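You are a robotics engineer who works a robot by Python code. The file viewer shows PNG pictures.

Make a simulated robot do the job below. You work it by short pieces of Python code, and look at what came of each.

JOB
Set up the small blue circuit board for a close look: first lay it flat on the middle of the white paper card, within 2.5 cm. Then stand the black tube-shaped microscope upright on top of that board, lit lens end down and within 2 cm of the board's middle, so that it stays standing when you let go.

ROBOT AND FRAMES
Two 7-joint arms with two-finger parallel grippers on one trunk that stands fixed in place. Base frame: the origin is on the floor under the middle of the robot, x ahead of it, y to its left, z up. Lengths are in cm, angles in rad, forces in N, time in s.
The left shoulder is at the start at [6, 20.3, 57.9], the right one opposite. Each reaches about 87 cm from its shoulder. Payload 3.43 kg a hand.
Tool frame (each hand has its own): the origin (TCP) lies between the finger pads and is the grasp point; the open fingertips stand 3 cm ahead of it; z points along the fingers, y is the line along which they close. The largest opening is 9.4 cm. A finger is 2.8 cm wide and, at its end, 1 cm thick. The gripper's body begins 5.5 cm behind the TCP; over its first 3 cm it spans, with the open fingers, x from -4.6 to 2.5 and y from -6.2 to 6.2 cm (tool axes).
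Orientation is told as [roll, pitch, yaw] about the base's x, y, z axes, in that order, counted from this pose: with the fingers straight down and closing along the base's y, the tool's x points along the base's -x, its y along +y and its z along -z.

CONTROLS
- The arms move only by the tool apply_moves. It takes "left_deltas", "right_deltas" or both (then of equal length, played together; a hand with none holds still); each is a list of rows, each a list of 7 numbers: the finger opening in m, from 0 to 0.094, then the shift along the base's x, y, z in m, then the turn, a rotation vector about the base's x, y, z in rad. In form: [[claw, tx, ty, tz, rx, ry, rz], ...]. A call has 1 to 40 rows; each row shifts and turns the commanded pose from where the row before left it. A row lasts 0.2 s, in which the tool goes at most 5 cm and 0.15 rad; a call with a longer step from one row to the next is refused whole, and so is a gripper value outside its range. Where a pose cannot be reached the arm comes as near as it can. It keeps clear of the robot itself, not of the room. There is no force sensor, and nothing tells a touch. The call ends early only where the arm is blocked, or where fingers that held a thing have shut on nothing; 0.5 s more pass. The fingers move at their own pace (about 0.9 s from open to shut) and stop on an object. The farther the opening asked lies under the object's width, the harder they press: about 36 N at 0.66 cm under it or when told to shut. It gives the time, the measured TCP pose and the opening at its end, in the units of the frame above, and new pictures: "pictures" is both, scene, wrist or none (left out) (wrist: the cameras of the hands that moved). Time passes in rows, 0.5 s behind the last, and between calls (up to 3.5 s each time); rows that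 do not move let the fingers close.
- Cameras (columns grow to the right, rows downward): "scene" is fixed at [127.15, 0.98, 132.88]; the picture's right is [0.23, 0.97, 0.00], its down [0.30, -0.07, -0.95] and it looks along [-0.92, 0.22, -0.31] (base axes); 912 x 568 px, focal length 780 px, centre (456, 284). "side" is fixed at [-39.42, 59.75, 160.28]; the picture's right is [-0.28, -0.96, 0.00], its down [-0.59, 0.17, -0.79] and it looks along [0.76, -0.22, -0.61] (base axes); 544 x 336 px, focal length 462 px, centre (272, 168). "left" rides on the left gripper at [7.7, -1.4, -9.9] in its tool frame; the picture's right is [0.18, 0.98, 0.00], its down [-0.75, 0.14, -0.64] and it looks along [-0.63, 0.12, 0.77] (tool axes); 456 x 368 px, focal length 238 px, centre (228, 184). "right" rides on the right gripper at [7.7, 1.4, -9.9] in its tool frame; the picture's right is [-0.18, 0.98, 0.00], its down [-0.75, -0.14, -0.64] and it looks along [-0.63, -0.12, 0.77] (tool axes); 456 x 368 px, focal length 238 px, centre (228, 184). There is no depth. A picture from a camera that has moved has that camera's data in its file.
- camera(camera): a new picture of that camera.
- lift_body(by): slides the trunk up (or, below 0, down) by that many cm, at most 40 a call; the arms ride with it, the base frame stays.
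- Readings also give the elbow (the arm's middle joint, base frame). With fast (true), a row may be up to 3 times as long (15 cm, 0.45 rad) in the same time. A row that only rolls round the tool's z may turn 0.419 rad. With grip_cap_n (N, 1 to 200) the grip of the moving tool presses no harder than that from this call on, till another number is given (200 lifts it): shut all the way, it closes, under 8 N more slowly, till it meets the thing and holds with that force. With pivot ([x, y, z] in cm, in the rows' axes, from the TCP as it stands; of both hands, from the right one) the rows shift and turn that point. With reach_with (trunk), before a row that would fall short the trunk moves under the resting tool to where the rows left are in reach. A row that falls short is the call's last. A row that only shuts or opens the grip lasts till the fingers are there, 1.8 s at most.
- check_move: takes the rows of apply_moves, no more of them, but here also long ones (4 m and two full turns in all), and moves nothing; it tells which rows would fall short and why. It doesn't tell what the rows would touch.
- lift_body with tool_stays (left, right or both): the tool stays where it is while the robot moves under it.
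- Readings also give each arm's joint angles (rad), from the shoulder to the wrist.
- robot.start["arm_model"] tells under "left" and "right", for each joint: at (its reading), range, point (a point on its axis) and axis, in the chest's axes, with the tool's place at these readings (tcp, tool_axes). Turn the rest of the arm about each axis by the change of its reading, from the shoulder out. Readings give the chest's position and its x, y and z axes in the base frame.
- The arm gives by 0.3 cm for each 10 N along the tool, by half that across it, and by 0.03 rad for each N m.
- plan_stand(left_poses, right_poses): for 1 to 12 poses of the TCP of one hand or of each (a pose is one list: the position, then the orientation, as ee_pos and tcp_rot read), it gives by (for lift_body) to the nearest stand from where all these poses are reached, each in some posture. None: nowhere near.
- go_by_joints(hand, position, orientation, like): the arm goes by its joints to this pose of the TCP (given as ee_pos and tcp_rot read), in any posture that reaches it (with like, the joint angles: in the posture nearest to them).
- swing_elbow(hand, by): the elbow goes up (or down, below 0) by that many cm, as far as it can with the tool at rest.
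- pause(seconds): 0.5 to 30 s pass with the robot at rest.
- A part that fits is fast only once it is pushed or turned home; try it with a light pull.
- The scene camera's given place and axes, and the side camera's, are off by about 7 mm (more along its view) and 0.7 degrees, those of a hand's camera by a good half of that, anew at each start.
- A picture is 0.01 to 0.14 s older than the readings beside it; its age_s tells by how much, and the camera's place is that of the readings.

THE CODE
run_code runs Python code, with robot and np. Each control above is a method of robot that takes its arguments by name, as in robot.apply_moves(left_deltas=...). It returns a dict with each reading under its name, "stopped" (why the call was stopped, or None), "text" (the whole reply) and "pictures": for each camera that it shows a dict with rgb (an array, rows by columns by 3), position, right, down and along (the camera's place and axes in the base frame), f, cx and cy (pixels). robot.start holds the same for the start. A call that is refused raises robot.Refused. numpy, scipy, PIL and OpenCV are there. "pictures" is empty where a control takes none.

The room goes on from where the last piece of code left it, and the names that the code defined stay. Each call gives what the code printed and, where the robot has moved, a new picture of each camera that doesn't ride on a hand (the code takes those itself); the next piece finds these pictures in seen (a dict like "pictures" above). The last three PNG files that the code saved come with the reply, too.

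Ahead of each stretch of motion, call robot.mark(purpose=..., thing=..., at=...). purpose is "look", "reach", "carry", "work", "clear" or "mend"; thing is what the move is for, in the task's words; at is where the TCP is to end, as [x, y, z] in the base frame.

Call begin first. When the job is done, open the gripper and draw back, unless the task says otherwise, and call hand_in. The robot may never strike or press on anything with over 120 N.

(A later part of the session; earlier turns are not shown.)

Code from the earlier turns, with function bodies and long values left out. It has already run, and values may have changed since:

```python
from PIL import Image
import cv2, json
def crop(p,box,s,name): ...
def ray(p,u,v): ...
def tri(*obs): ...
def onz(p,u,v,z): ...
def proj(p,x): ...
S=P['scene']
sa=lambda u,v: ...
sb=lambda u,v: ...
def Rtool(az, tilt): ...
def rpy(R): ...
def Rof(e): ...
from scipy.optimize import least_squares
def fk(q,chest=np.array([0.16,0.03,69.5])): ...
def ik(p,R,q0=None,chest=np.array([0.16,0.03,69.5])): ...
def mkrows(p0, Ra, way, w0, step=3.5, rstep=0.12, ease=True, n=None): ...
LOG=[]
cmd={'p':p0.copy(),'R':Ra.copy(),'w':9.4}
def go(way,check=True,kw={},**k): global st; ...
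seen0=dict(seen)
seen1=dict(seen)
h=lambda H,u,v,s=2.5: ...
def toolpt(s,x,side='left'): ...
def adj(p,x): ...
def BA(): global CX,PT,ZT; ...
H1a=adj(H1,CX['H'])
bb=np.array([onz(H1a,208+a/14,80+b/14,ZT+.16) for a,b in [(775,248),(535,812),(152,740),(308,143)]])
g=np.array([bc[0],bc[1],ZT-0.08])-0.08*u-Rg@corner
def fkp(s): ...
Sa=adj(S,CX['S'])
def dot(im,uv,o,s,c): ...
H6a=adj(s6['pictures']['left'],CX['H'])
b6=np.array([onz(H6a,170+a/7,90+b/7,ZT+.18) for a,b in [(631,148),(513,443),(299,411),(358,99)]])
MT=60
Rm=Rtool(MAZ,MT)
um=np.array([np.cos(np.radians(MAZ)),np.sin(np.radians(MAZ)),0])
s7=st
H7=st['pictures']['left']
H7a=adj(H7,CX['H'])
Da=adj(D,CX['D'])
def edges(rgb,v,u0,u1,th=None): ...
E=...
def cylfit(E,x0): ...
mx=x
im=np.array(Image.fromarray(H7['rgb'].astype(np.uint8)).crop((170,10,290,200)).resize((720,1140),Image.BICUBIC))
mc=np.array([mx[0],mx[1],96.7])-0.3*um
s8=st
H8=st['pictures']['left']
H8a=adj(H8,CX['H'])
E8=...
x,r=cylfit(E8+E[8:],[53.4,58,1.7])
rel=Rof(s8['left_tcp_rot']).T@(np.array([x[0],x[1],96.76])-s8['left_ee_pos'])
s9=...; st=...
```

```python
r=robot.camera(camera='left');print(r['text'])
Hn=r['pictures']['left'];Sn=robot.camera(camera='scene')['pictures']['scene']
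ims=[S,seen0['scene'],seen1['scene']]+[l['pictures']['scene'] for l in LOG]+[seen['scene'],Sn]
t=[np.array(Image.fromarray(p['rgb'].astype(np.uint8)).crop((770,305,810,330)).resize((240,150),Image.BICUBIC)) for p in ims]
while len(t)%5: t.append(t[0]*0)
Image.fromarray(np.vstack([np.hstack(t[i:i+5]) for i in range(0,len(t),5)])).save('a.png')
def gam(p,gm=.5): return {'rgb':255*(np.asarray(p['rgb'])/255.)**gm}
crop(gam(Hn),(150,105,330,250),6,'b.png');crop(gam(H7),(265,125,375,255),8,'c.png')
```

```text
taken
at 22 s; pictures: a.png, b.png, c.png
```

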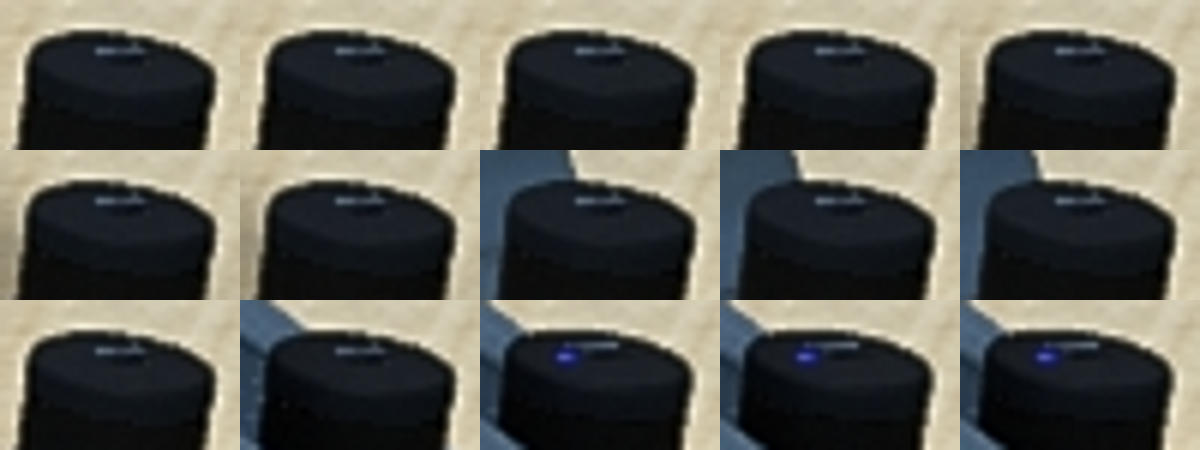

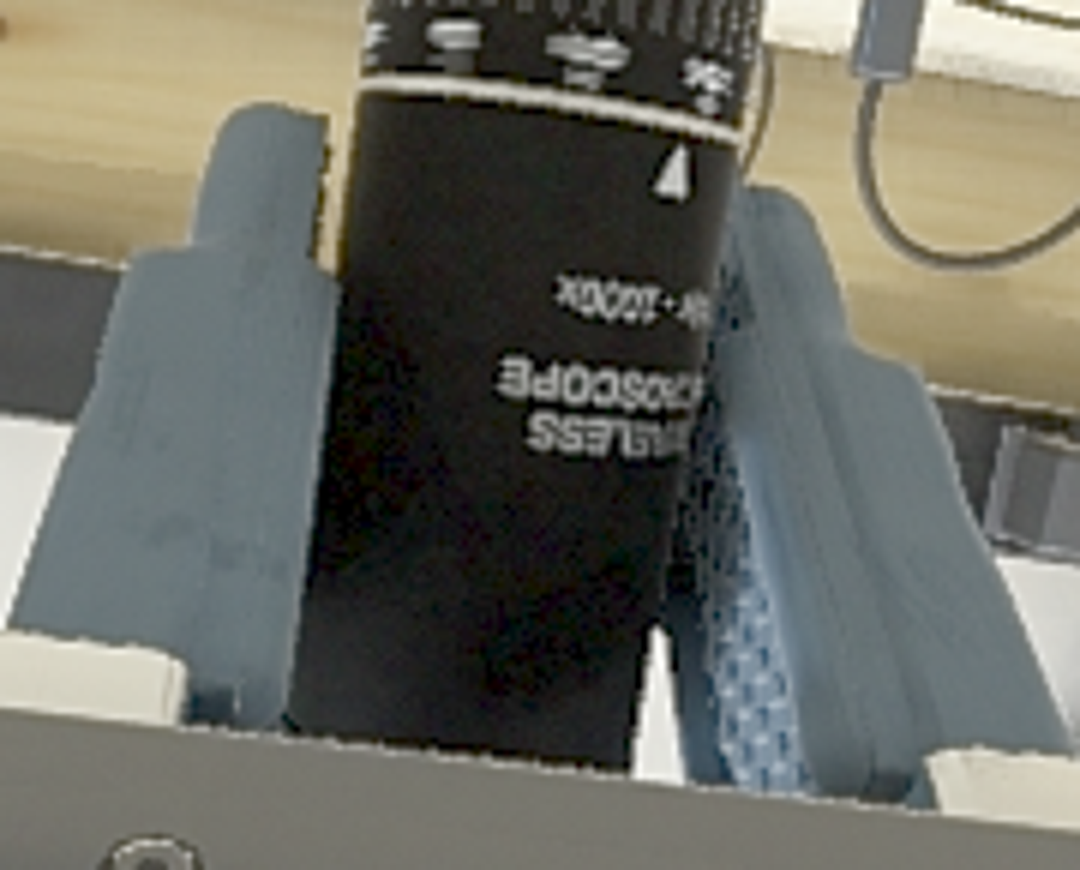

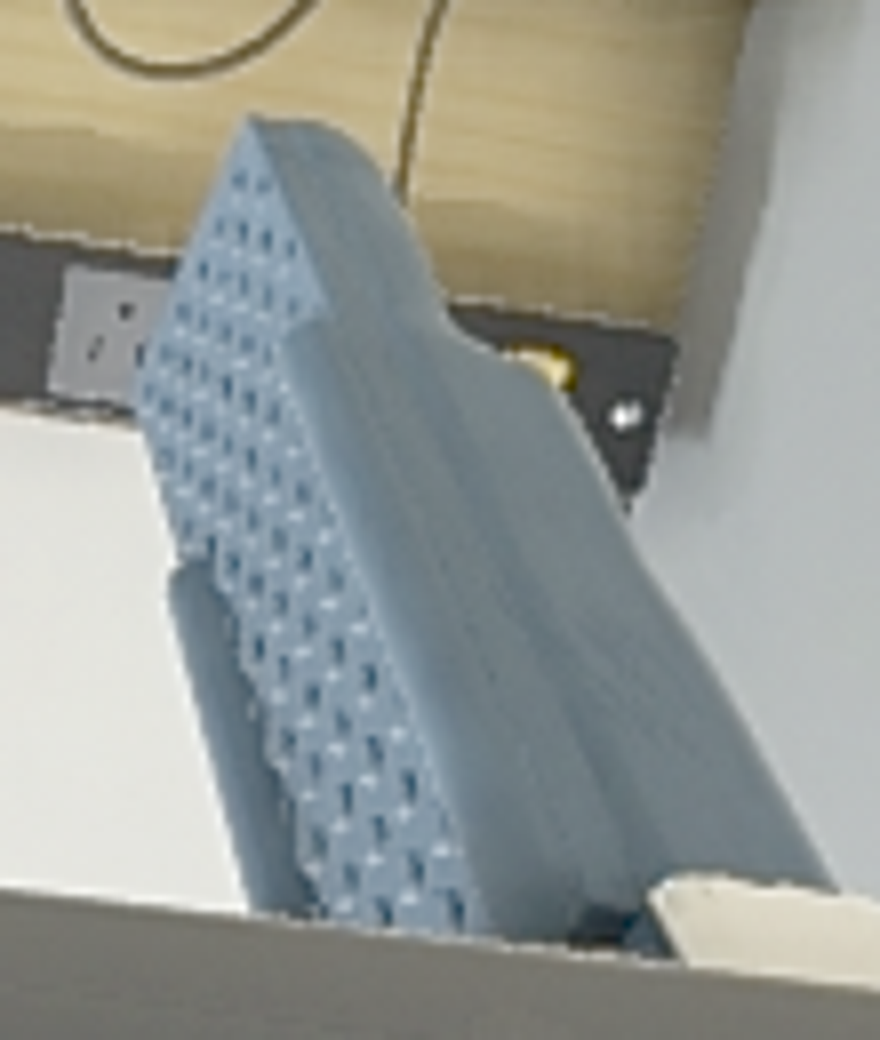

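```python
bcen=np.array([34.92,69.47]);PAZ=62
Rq=Rtool(PAZ,MT);uq=np.array([np.cos(np.radians(PAZ)),np.sin(np.radians(PAZ)),0])
cmd['p']=np.array([53.33,57.70,96.7]);pm=cmd['p'].copy()
gq=np.array([bcen[0],bcen[1],96.7+0.3])-0.25*uq
robot.mark(purpose="carry",thing="black tube-shaped microscope",at=[float(x) for x in gq.round(1)])
sideB=seen['side']
go([(pm+[0,0,1.5],Rm,0),(pm+[-2,1.3,3.2],Rtool(47,MT),0),(gq+[2.5,-1.5,2.8],Rtool(60,MT),0),(gq+[0,0,1.2],Rq,0)],step=2.0);s10=st
H10=st['pictures']['left'];crop(H10,(0,0,456,368),2.5,'a.png');crop(st['pictures']['scene'],(715,235,825,360),8,'b.png')
D10=robot.camera(camera='side')['pictures']['side'];crop(D10,(100,165,180,255),11,'c.png')
print(fkp(s10)-fkp(s9),cmd['p']-pm,rpy(fk(s10['left_joint angles'])[1]))
```

```text
t: 25.6
left_ee_pos: [34.93, 69.37, 98.36]
left_tcp_rot: [0.005, -1.046, 1.079]
left_width: 3.75
left_joint angles: [-0.175, -0.215, -0.665, 1.388, -1.019, 0.826, 0.667]
left_elbow: [1.86, 34.88, 100.76]
right_ee_pos: [42.43, -20.16, 97.13]
right_tcp_rot: [-0.001, 0.001, 0.001]
right_width: 9.42
right_joint angles: [-0.34, 0.209, 0.119, 1.066, -0.372, 2.0, 0.325]
right_elbow: [15.81, -27.87, 101.41]
left joints allow a turn about the tool's z of: [3.665, -2.443]
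trunk travel left (down, up): [-24.9, 0.1]
chest position: [0.13, 0.04, 69.26]
chest axes: [[1.0, 0.0, -0.0015], [0.0, 1.0, -0.001], [0.0015, 0.001, 1.0]]
stopped None cmd [34.8  69.25 98.2 ] [-0.    -1.047  1.082] rows 15 log 10 ['scene', 'left']
[-18.4989179   11.57491356   1.3350218 ] [-18.52736789  11.5492631    1.5       ] [-0.00287077 -1.04661651  1.08648721]
at 26 s; pictures: scene, side, a.png, b.png, c.png
```

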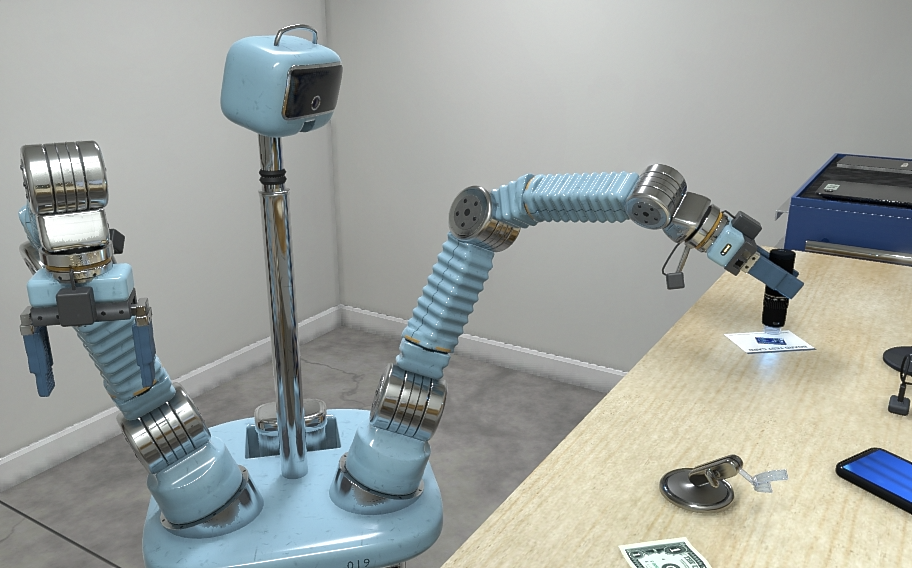

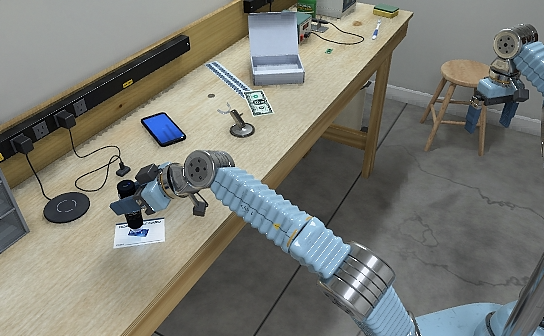

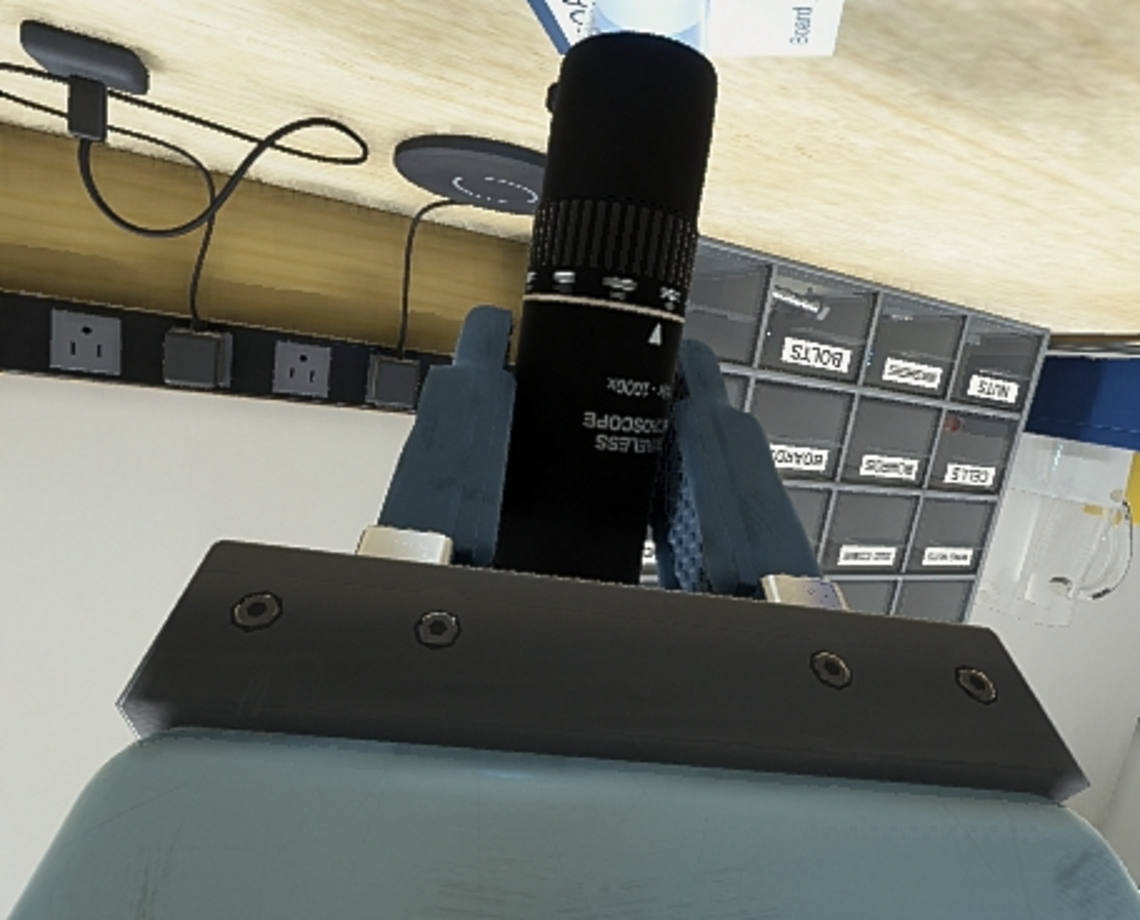

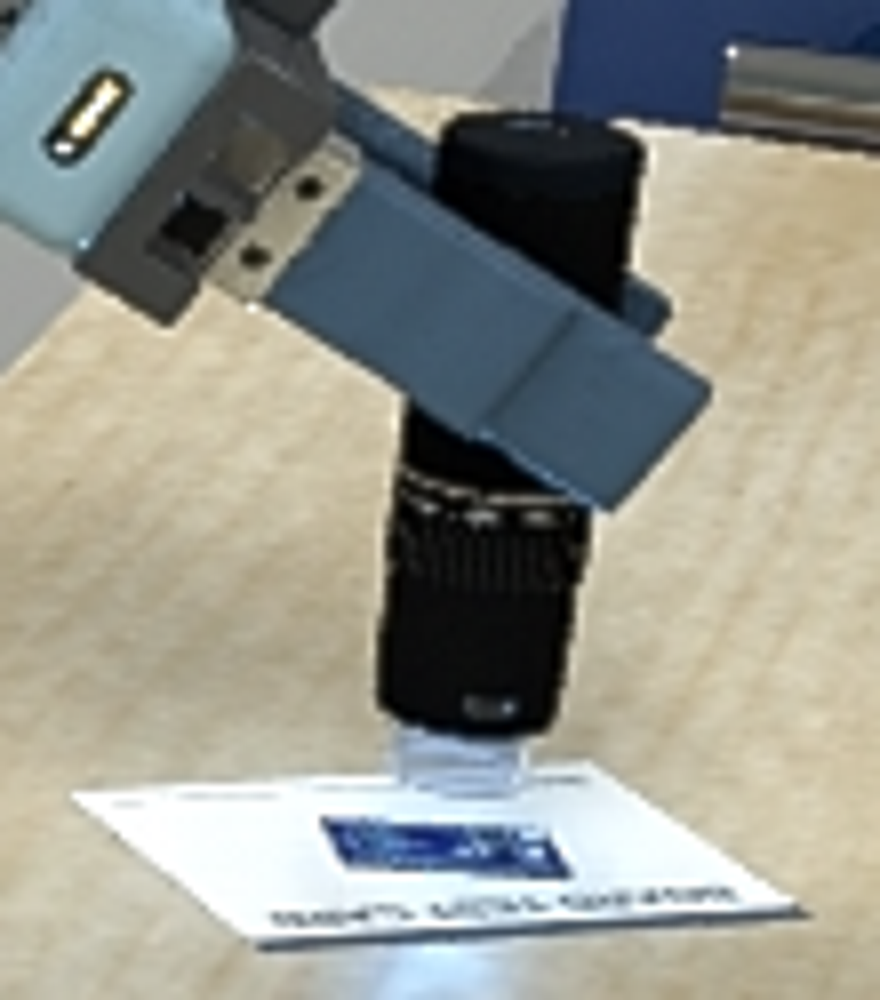

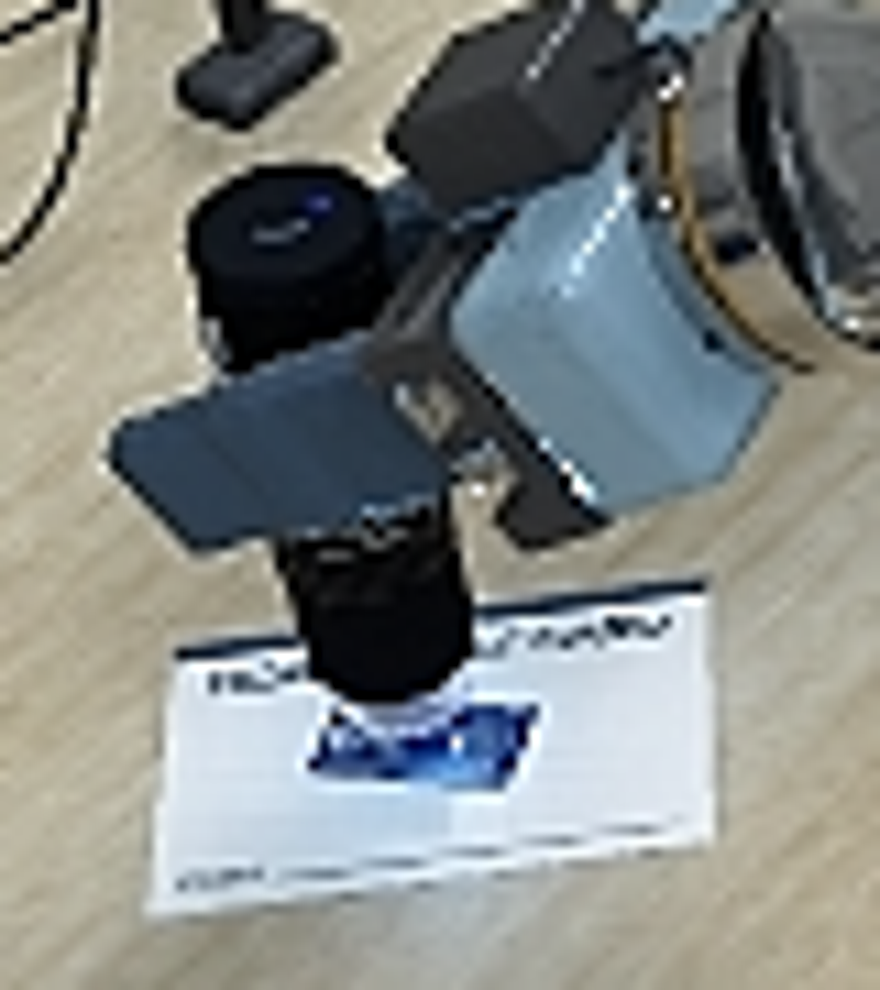

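```python
S10=robot.camera(camera='scene')['pictures']['scene']
sc=lambda u,v:(Sa,715+u/8,235+v/8); sd=lambda u,v:(Da,100+u/11,165+v/11)
B=np.array([tri(sc(*a),sd(*b))[0] for a,b in [((318,816),(507,793)),((545,828),(303,773)),((573,879),(335,697)),((345,868),(542,708))]]);print(B,B.mean(0))
E=[]
for v in (312,316,320): E+=[(Sa,x,v+.5) for x in edges(S10['rgb'],v,752,796,100)]
for v in (219,221): E+=[(Da,x,v+.5) for x in edges(D10['rgb'],v,122,146,70)][:2 if v==219 else 1]
for v in (217,218): E+=[(Da,x,v+.5) for x in edges(D10['rgb'],v,120,146,90)]
print(cylfit(E,[35,69.5,1.6]))
print('top',tri(sc(541,140),sd(285,222)),'ring',tri(sc(458,778),sd(398,690)))
crop(S10,(748,315,796,352),22,'a.png');crop(D10,(118,210,158,245),24,'b.png')
```

```text
[[33.2  68.09 88.11]
 [34.72 71.84 88.16]
 [36.7  71.13 88.06]
 [35.37 67.27 88.05]] [34.9975 69.5825 88.095 ]
(array([34.89725547, 69.63190579,  1.5927846 ]), array([ 0.05,  0.01,  0.  , -0.03, -0.06,  0.01, -0.  , -0.  , -0.03,
        0.03, -0.01,  0.01,  0.02]))
top (array([ 34.86,  69.57, 101.58]), [0.01, 0.01]) ring (array([35.03, 69.71, 89.5 ]), [0.1, 0.1])
at 26 s; pictures: a.png, b.png
```

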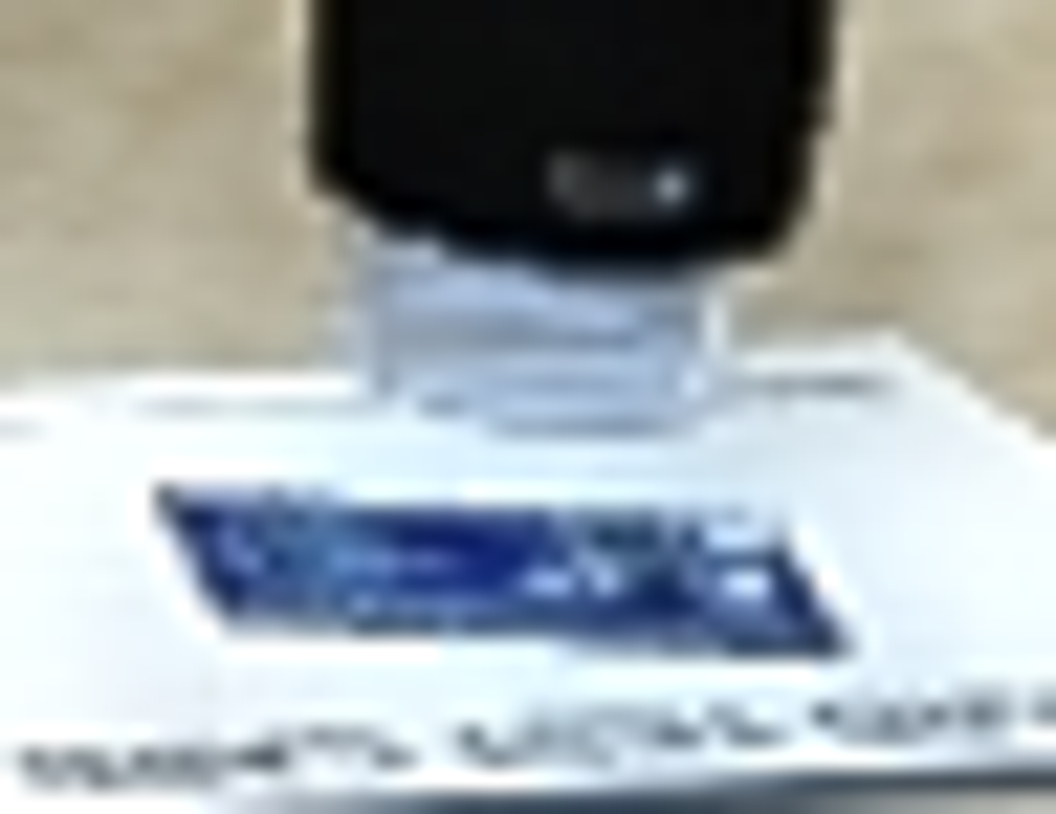

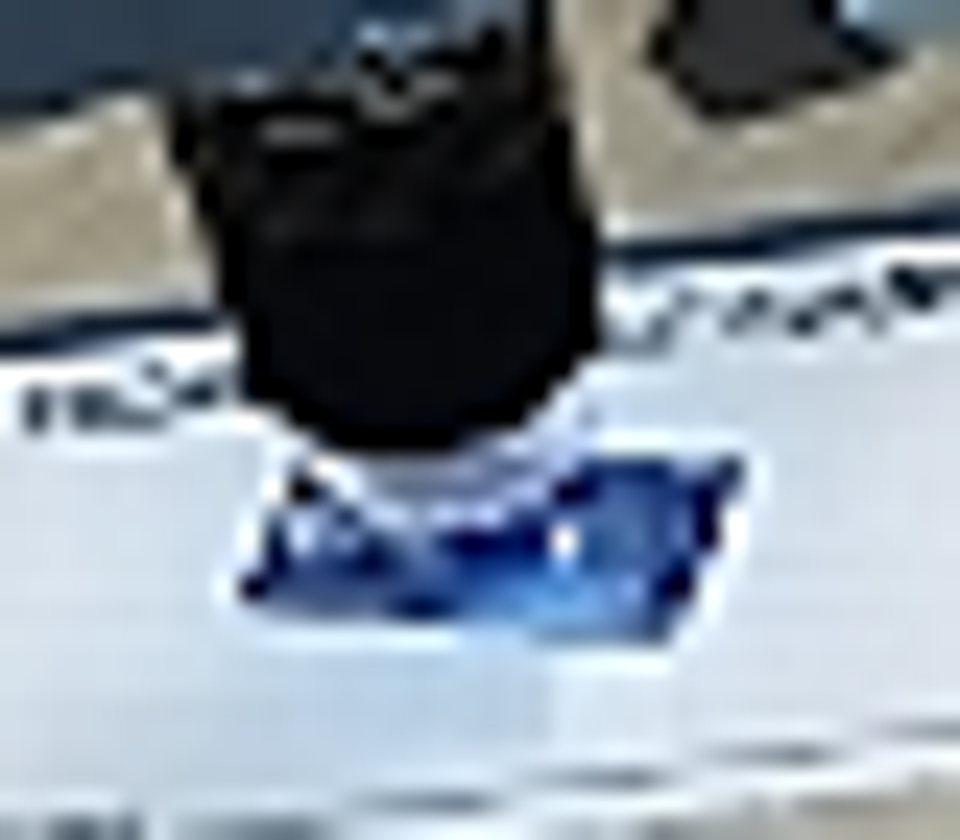

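```python
go([(cmd['p']+[0.02,-0.08,-1.3],Rq,0)],n=6);s11=st
H11=st['pictures']['left'];crop(H11,(190,0,350,90),7,'a.png');crop(st['pictures']['scene'],(748,315,796,352),22,'b.png')
print(fkp(s11)-fkp(s10))
t=[np.array(Image.fromarray(p['rgb'].astype(np.uint8)).crop((200,0,300,190)).resize((500,950),Image.BICUBIC)) for p in (H10,H11)];Image.fromarray(np.hstack(t)).save('c.png')
```

```text
t: 27.0
left_ee_pos: [34.86, 69.25, 97.14]
left_tcp_rot: [0.001, -1.049, 1.082]
left_width: 3.75
left_joint angles: [-0.157, -0.227, -0.656, 1.44, -1.052, 0.792, 0.71]
left_elbow: [1.39, 34.59, 100.47]
right_ee_pos: [42.42, -20.2, 97.13]
right_tcp_rot: [-0.001, 0.001, 0.001]
right_width: 9.42
right_joint angles: [-0.34, 0.209, 0.119, 1.066, -0.372, 2.0, 0.325]
right_elbow: [15.81, -27.87, 101.41]
left joints allow a turn about the tool's z of: [3.84, -2.269]
trunk travel left (down, up): [-24.9, 0.1]
chest position: [-0.01, -0.02, 69.31]
chest axes: [[1.0, 0.0, -0.0014], [0.0, 1.0, -0.0006], [0.0014, 0.0006, 1.0]]
stopped None cmd [34.82 69.17 96.9 ] [-0.    -1.047  1.082] rows 6 log 11 ['scene', 'left']
[ 0.05711057 -0.07982957 -1.18613123]
at 27 s; pictures: scene, side, a.png, b.png, c.png
```

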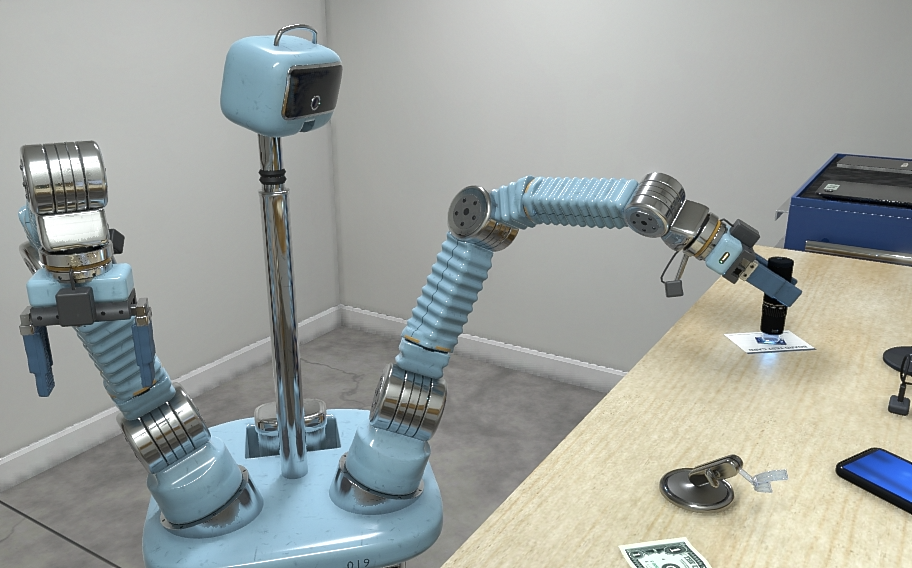

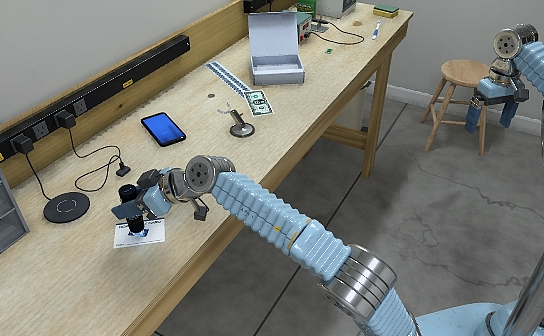

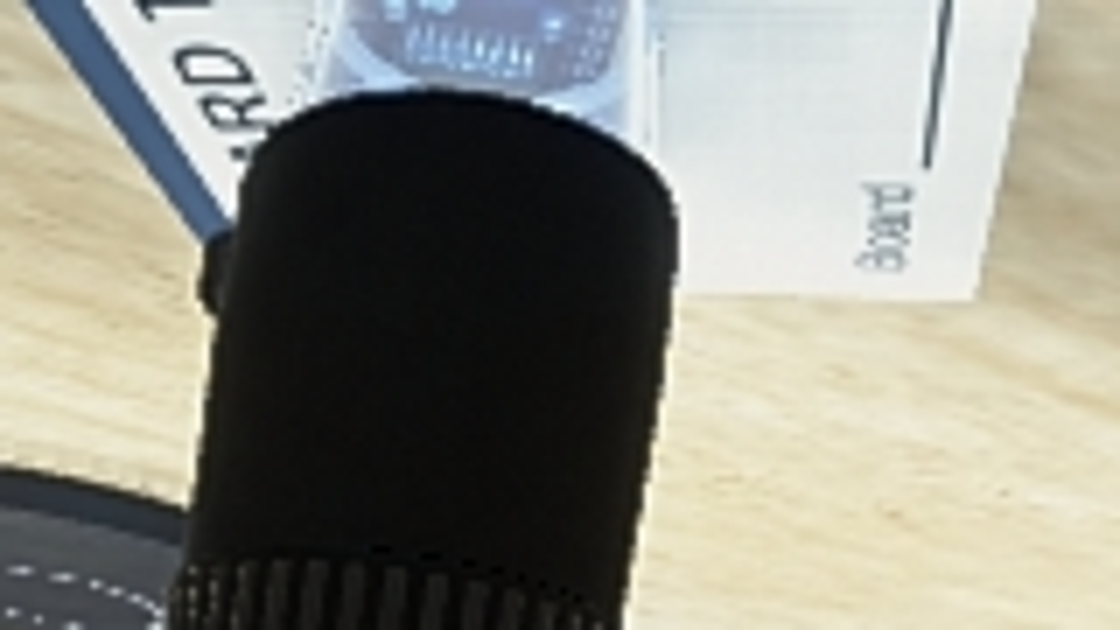

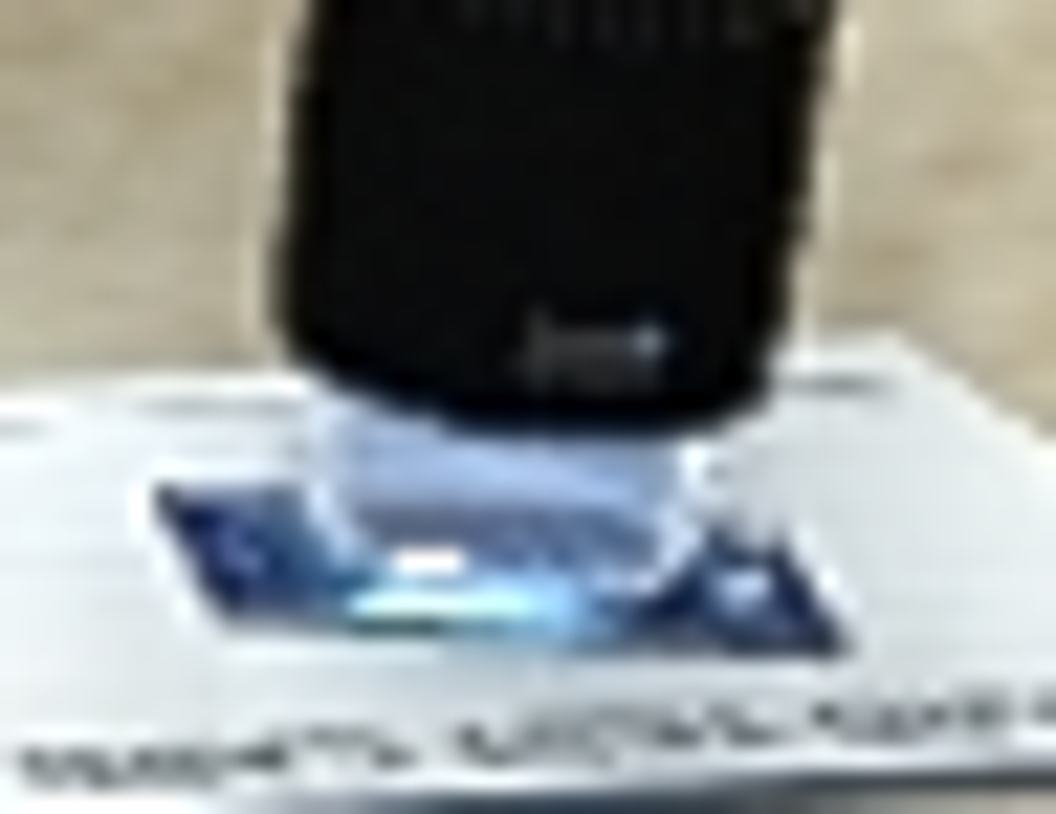

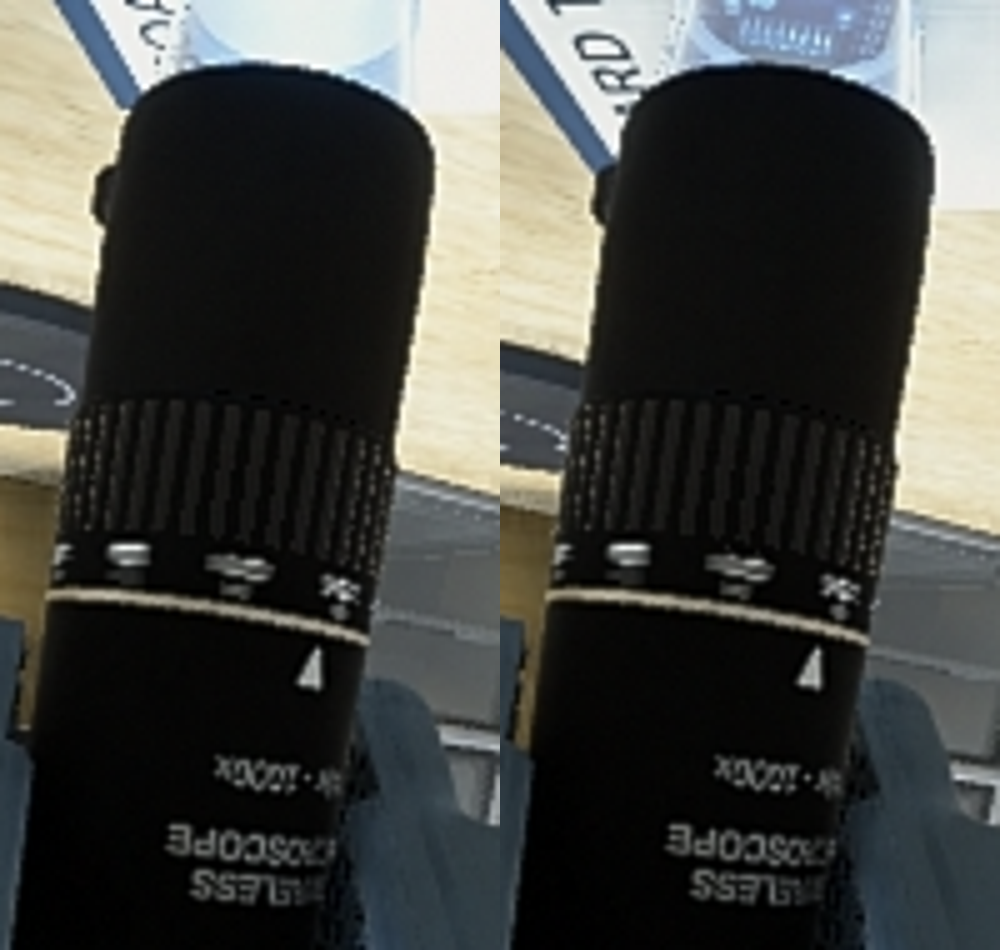

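```python
S11=robot.camera(camera='scene')['pictures']['scene'];D11=robot.camera(camera='side')['pictures']['side'];H11=robot.camera(camera='left')['pictures']['left']
def botz(rgb,c,cols,v0,v1,r=1.5):
    zs=[]
    for uu in cols:
        g=np.asarray(rgb,float)[v0:v1,uu].mean(1);i=np.where(g<80)[0];i=i[np.r_[np.diff(i)>1,True]][0]
        v=v0+i+.5+(80-g[i])/(g[i+1]-g[i]);o,d=ray(Sa,uu+.5,v)
        a=d[:2]@d[:2];b=2*d[:2]@(o[:2]-c);cc_=(o[:2]-c)@(o[:2]-c)-r*r;t=(-b-np.sqrt(b*b-4*a*cc_))/2/a;zs.append((o+t*d)[2])
    return np.round(zs,2),np.mean(zs).round(3)
print(botz(S['rgb'],np.array([53.5,57.92]),range(770,786,2),402,410))
print(botz(s9['pictures']['scene']['rgb'],np.array([53.47,57.93]),range(770,786,2),402,410))
print(botz(S10['rgb'],np.array([34.93,69.63]),range(767,781,2),325-1,331))
print(botz(S11['rgb'],np.array([34.95,69.55]),range(766,780,2),332,338))
crop(H11,(220,0,300,35),14,'a.png');crop(D11,(118,210,158,245),24,'b.png')
g=np.asarray(H11['rgb'],float);crop({'rgb':np.clip((g-130)*2.1,0,255)},(220,0,300,35),14,'c.png')
H11a=adj(H11,CX['H'])
print([proj(H11a,b+[0,0,0]).round(1) for b in B])
```

```text
(array([89.16, 89.23, 89.18, 89.16, 89.16, 89.19, 89.21, 89.15]), np.float64(89.179))
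Traceback (most recent call last):
  File "code26", line 11, in <module>
    print(botz(s9['pictures']['scene']['rgb'],np.array([53.47,57.93]),range(770,786,2),402,410))
          ~~~~^^^^^^^^^^^^^^^^^^^^^^^^^^^^^^^^^^^^^^^^^^^^^^^^^^^^^^^^^^^^^^^^^^^^^^^^^^^^^^^^^
  File "code26", line 6, in botz
    g=np.asarray(rgb,float)[v0:v1,uu].mean(1);i=np.where(g<80)[0];i=i[np.r_[np.diff(i)>1,True]][0]
                                                                    ~^^^^^^^^^^^^^^^^^^^^^^^^^^
IndexError: boolean index did not match indexed array along axis 0; size of axis is 0 but size of corresponding boolean axis is 1
at 27 s; pictures: none, as the robot has not moved
```

```python
def botz(rgb,c,cols,v0,v1,r=1.5):
    zs=[]
    for uu in cols:
        g=np.asarray(rgb,float)[v0:v1,uu].mean(1);i=np.where(g<70)[0]
        if len(i)==0 or i[-1]==len(g)-1: continue
        i=i[-1]
        v=v0+i+.5+(70-g[i])/(g[i+1]-g[i]);o,d=ray(Sa,uu+.5,v)
        a=d[:2]@d[:2];b=2*d[:2]@(o[:2]-c);cc_=(o[:2]-c)@(o[:2]-c)-r*r;t=(-b-np.sqrt(b*b-4*a*cc_))/2/a;zs.append((o+t*d)[2])
    return np.round(zs,2),np.mean(zs).round(3)
print(botz(S['rgb'],np.array([53.5,57.92]),range(770,786,2),398,409))
print(botz(s9['pictures']['scene']['rgb'],np.array([53.47,57.93]),range(770,786,2),398,409))
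print(botz(S10['rgb'],np.array([34.93,69.63]),range(767,781,2),320,331))
print(botz(S11['rgb'],np.array([34.95,69.55]),range(766,780,2),328,338))
crop(H11,(220,0,300,35),14,'a.png');crop(D11,(118,210,158,245),24,'b.png')
g=np.asarray(H11['rgb'],float);crop({'rgb':np.clip((g-130)*2.1,0,255)},(220,0,300,35),14,'c.png')
H11a=adj(H11,CX['H'])
print([((proj(H11a,b)-[220,0])*14).round(0) for b in B])
```

```text
(array([89.17, 89.24, 89.19, 89.17, 89.18, 89.2 , 89.22, 89.16]), np.float64(89.192))
(array([89.22, 89.24, 89.25, 89.24, 89.22, 89.26, 89.21, 89.16]), np.float64(89.223))
(array([90.83, 90.77, 90.81, 90.77, 90.78, 90.78, 90.82]), np.float64(90.795))
(array([89.62, 89.61, 89.61, 89.65, 89.66, 89.66, 89.66]), np.float64(89.639))
[array([1060., -441.]), array([787., 299.]), array([274., 195.]), array([ 251., -591.])]
at 27 s; pictures: a.png, b.png, c.png
```

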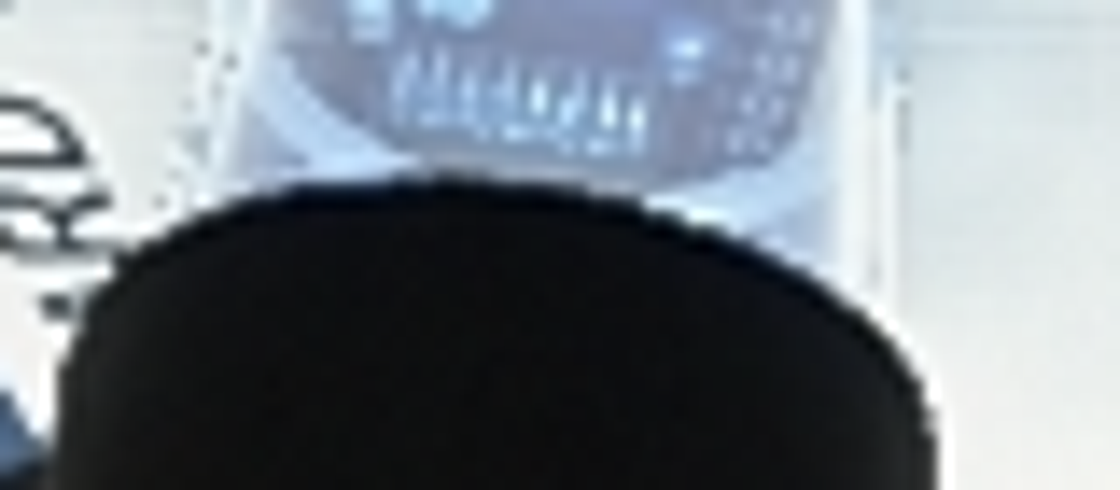

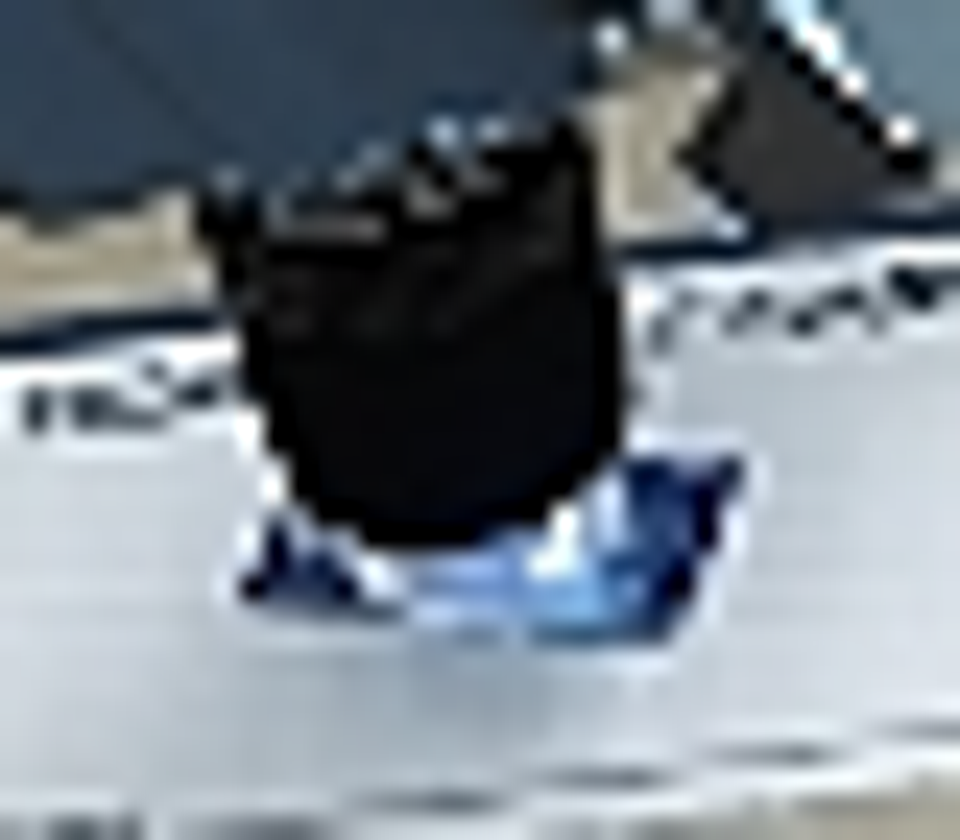

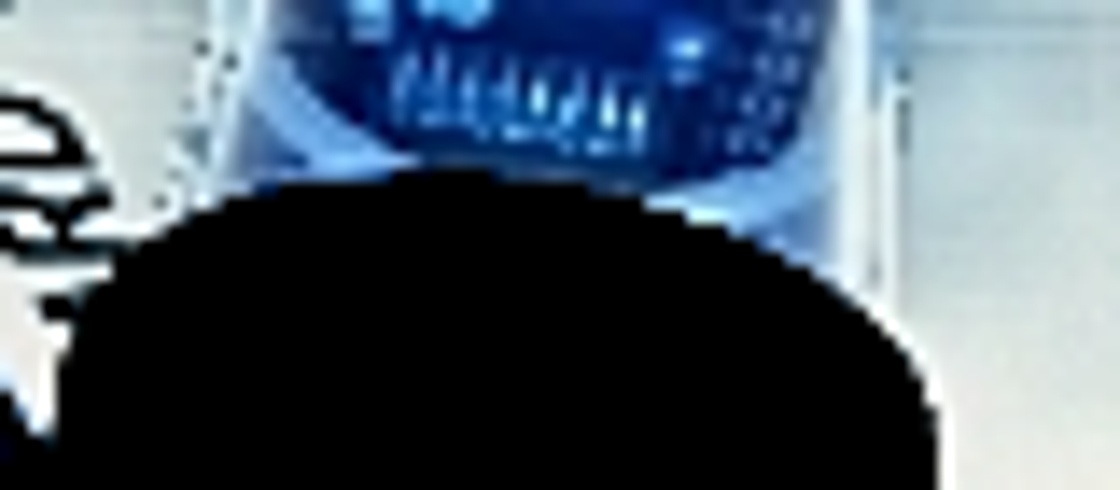

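```python
go([(cmd['p']+[0,0,-0.2],Rq,0)],n=3);s12=st
S12=robot.camera(camera='scene')['pictures']['scene'];H12=robot.camera(camera='left')['pictures']['left']
print(fkp(s12)-fkp(s11),botz(S12['rgb'],np.array([34.95,69.55]),range(766,780,2),328,339))
crop(H12,(190,0,350,90),7,'a.png');crop(S12,(748,315,796,352),22,'b.png')
t=[np.array(Image.fromarray(p['rgb'].astype(np.uint8)).crop((200,0,300,190)).resize((500,950),Image.BICUBIC)) for p in (H11,H12)];Image.fromarray(np.hstack(t)).save('c.png')
```

```text
t: 27.8
left_ee_pos: [34.76, 69.23, 97.18]
left_tcp_rot: [0.001, -1.052, 1.083]
left_width: 3.75
left_joint angles: [-0.154, -0.23, -0.651, 1.447, -1.059, 0.789, 0.716]
left_elbow: [1.42, 34.67, 100.2]
right_ee_pos: [42.39, -20.32, 97.19]
right_tcp_rot: [-0.001, 0.001, 0.001]
right_width: 9.42
right_joint angles: [-0.34, 0.209, 0.119, 1.066, -0.372, 2.0, 0.325]
right_elbow: [15.81, -27.87, 101.41]
left joints allow a turn about the tool's z of: [3.84, -2.269]
trunk travel left (down, up): [-24.9, 0.1]
chest position: [-0.03, -0.05, 69.31]
chest axes: [[1.0, 0.0, -0.0012], [0.0, 1.0, -0.0001], [0.0012, 0.0001, 1.0]]
stopped None cmd [34.82 69.17 96.7 ] [-0.    -1.047  1.082] rows 3 log 12 ['scene', 'left']
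[ 0.01348056 -0.08098916 -0.05848751] (array([89.62, 89.61, 89.61, 89.63, 89.65, 89.66, 89.66]), np.float64(89.634))
at 28 s; pictures: scene, side, a.png, b.png, c.png
```

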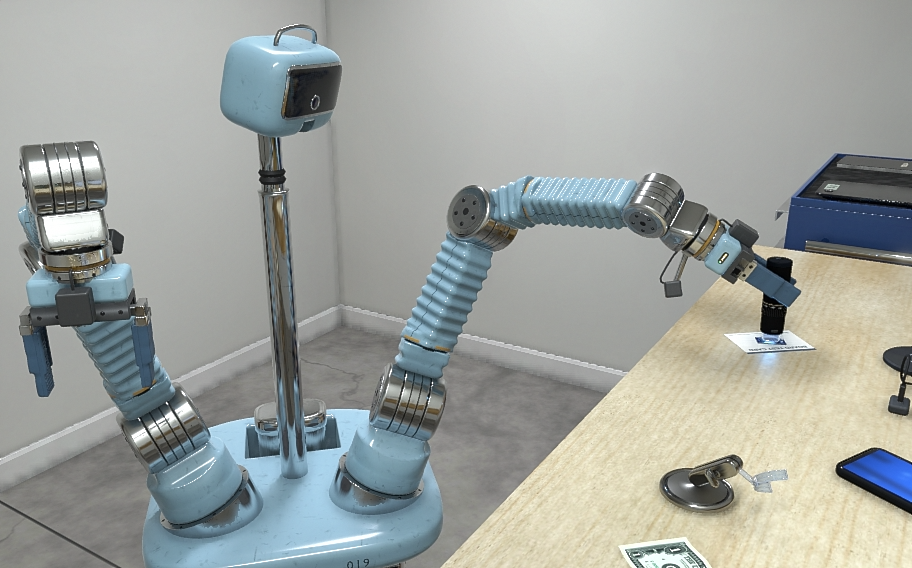

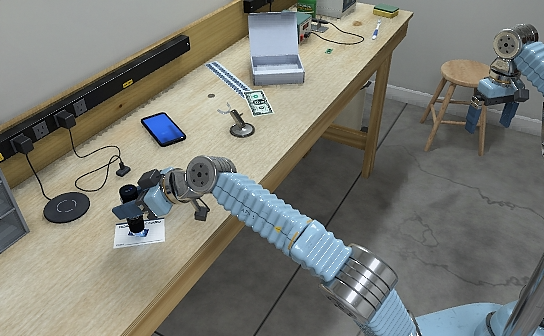

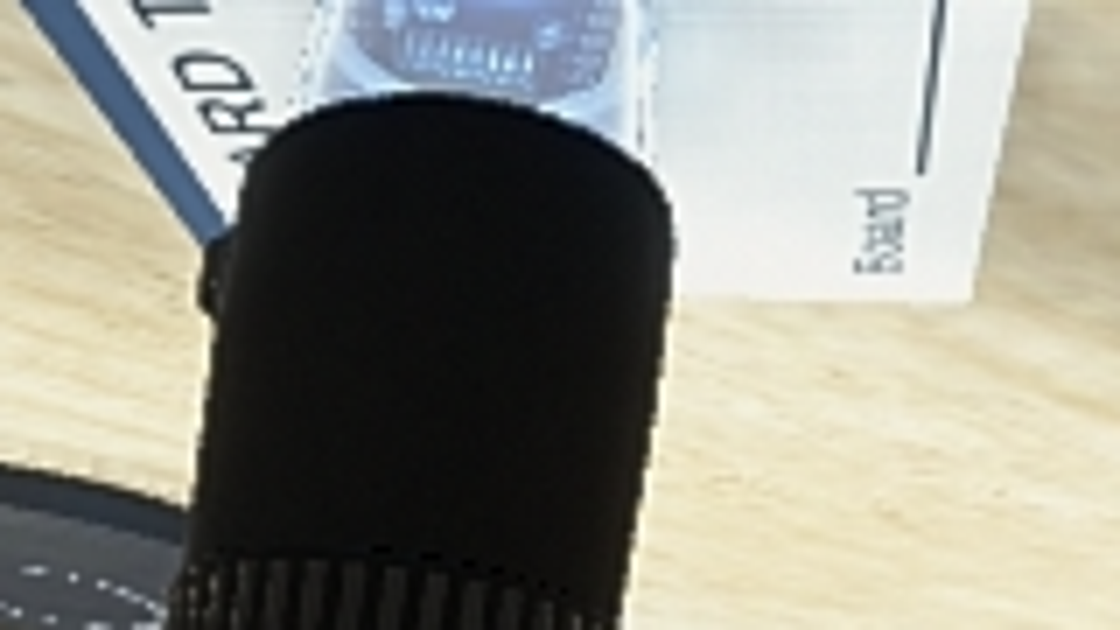

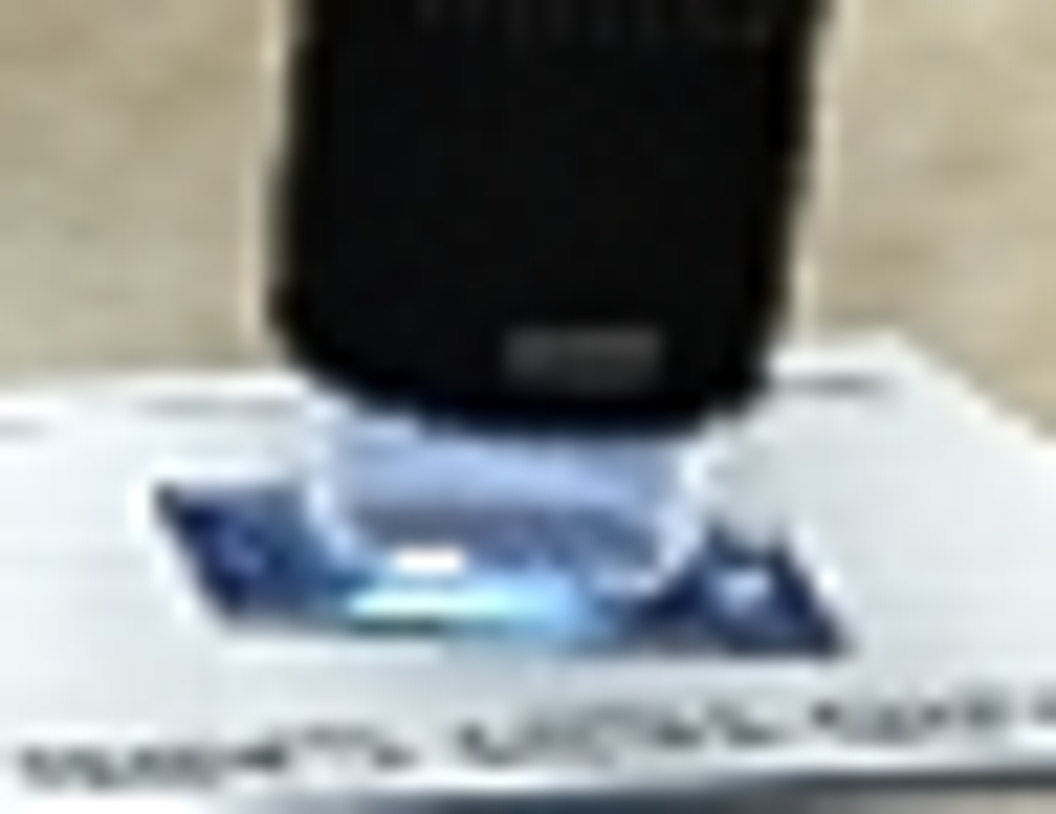

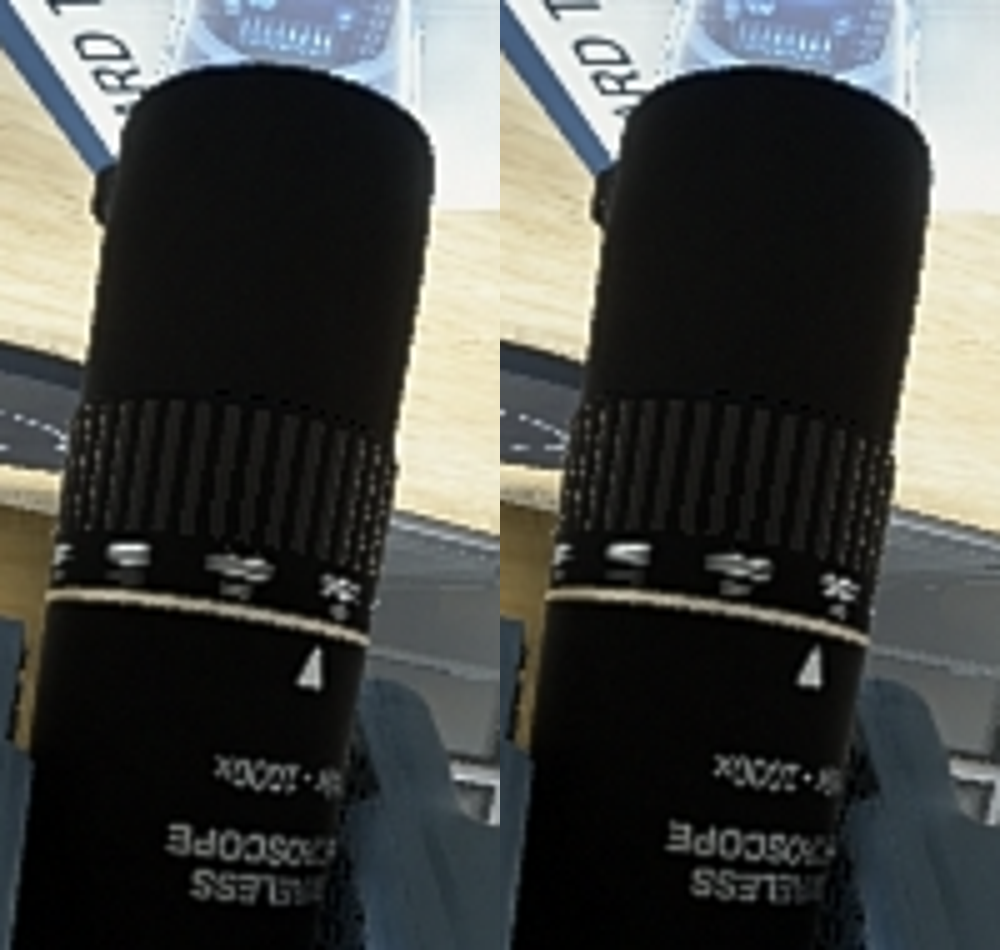

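```python
def rect(p,b,dz,s=200):
    c=b.mean(0);e1=(b[1]-b[0])+(b[2]-b[3]);e1[2]=0;e1/=np.linalg.norm(e1);e2=np.array([-e1[1],e1[0],0])
    vv,uu=np.mgrid[-2.2:2.2:1/s,-1.4:1.4:1/s]
    X=c+vv[...,None]*e1+uu[...,None]*e2+[0,0,dz];d=X-p['position'];z=d@p['along']
    mu=(p['cx']+p['f']*(d@p['right'])/z-.5).astype(np.float32);mv=(p['cy']+p['f']*(d@p['down'])/z-.5).astype(np.float32)
    im=cv2.remap((255*(np.asarray(p['rgb'])/255.)**.7).astype(np.uint8),mu,mv,cv2.INTER_CUBIC)
    for r in (1.0,1.17): cv2.circle(im,(int(1.4*s),int(2.2*s)),int(r*s),(255,0,0),1)
    return im
Image.fromarray(np.hstack([rect(H6a,b6,0),rect(H6a,b6,.15)])).save('a.png')
Image.fromarray(np.hstack([rect(H1a,bb,0),rect(H1a,bb,.15)])).save('b.png')
crop(gam(H6a,.6),(208,98,266,158),17,'c.png')
D12=robot.camera(camera='side')['pictures']['side']
```

```text
at 28 s; pictures: a.png, b.png, c.png
```

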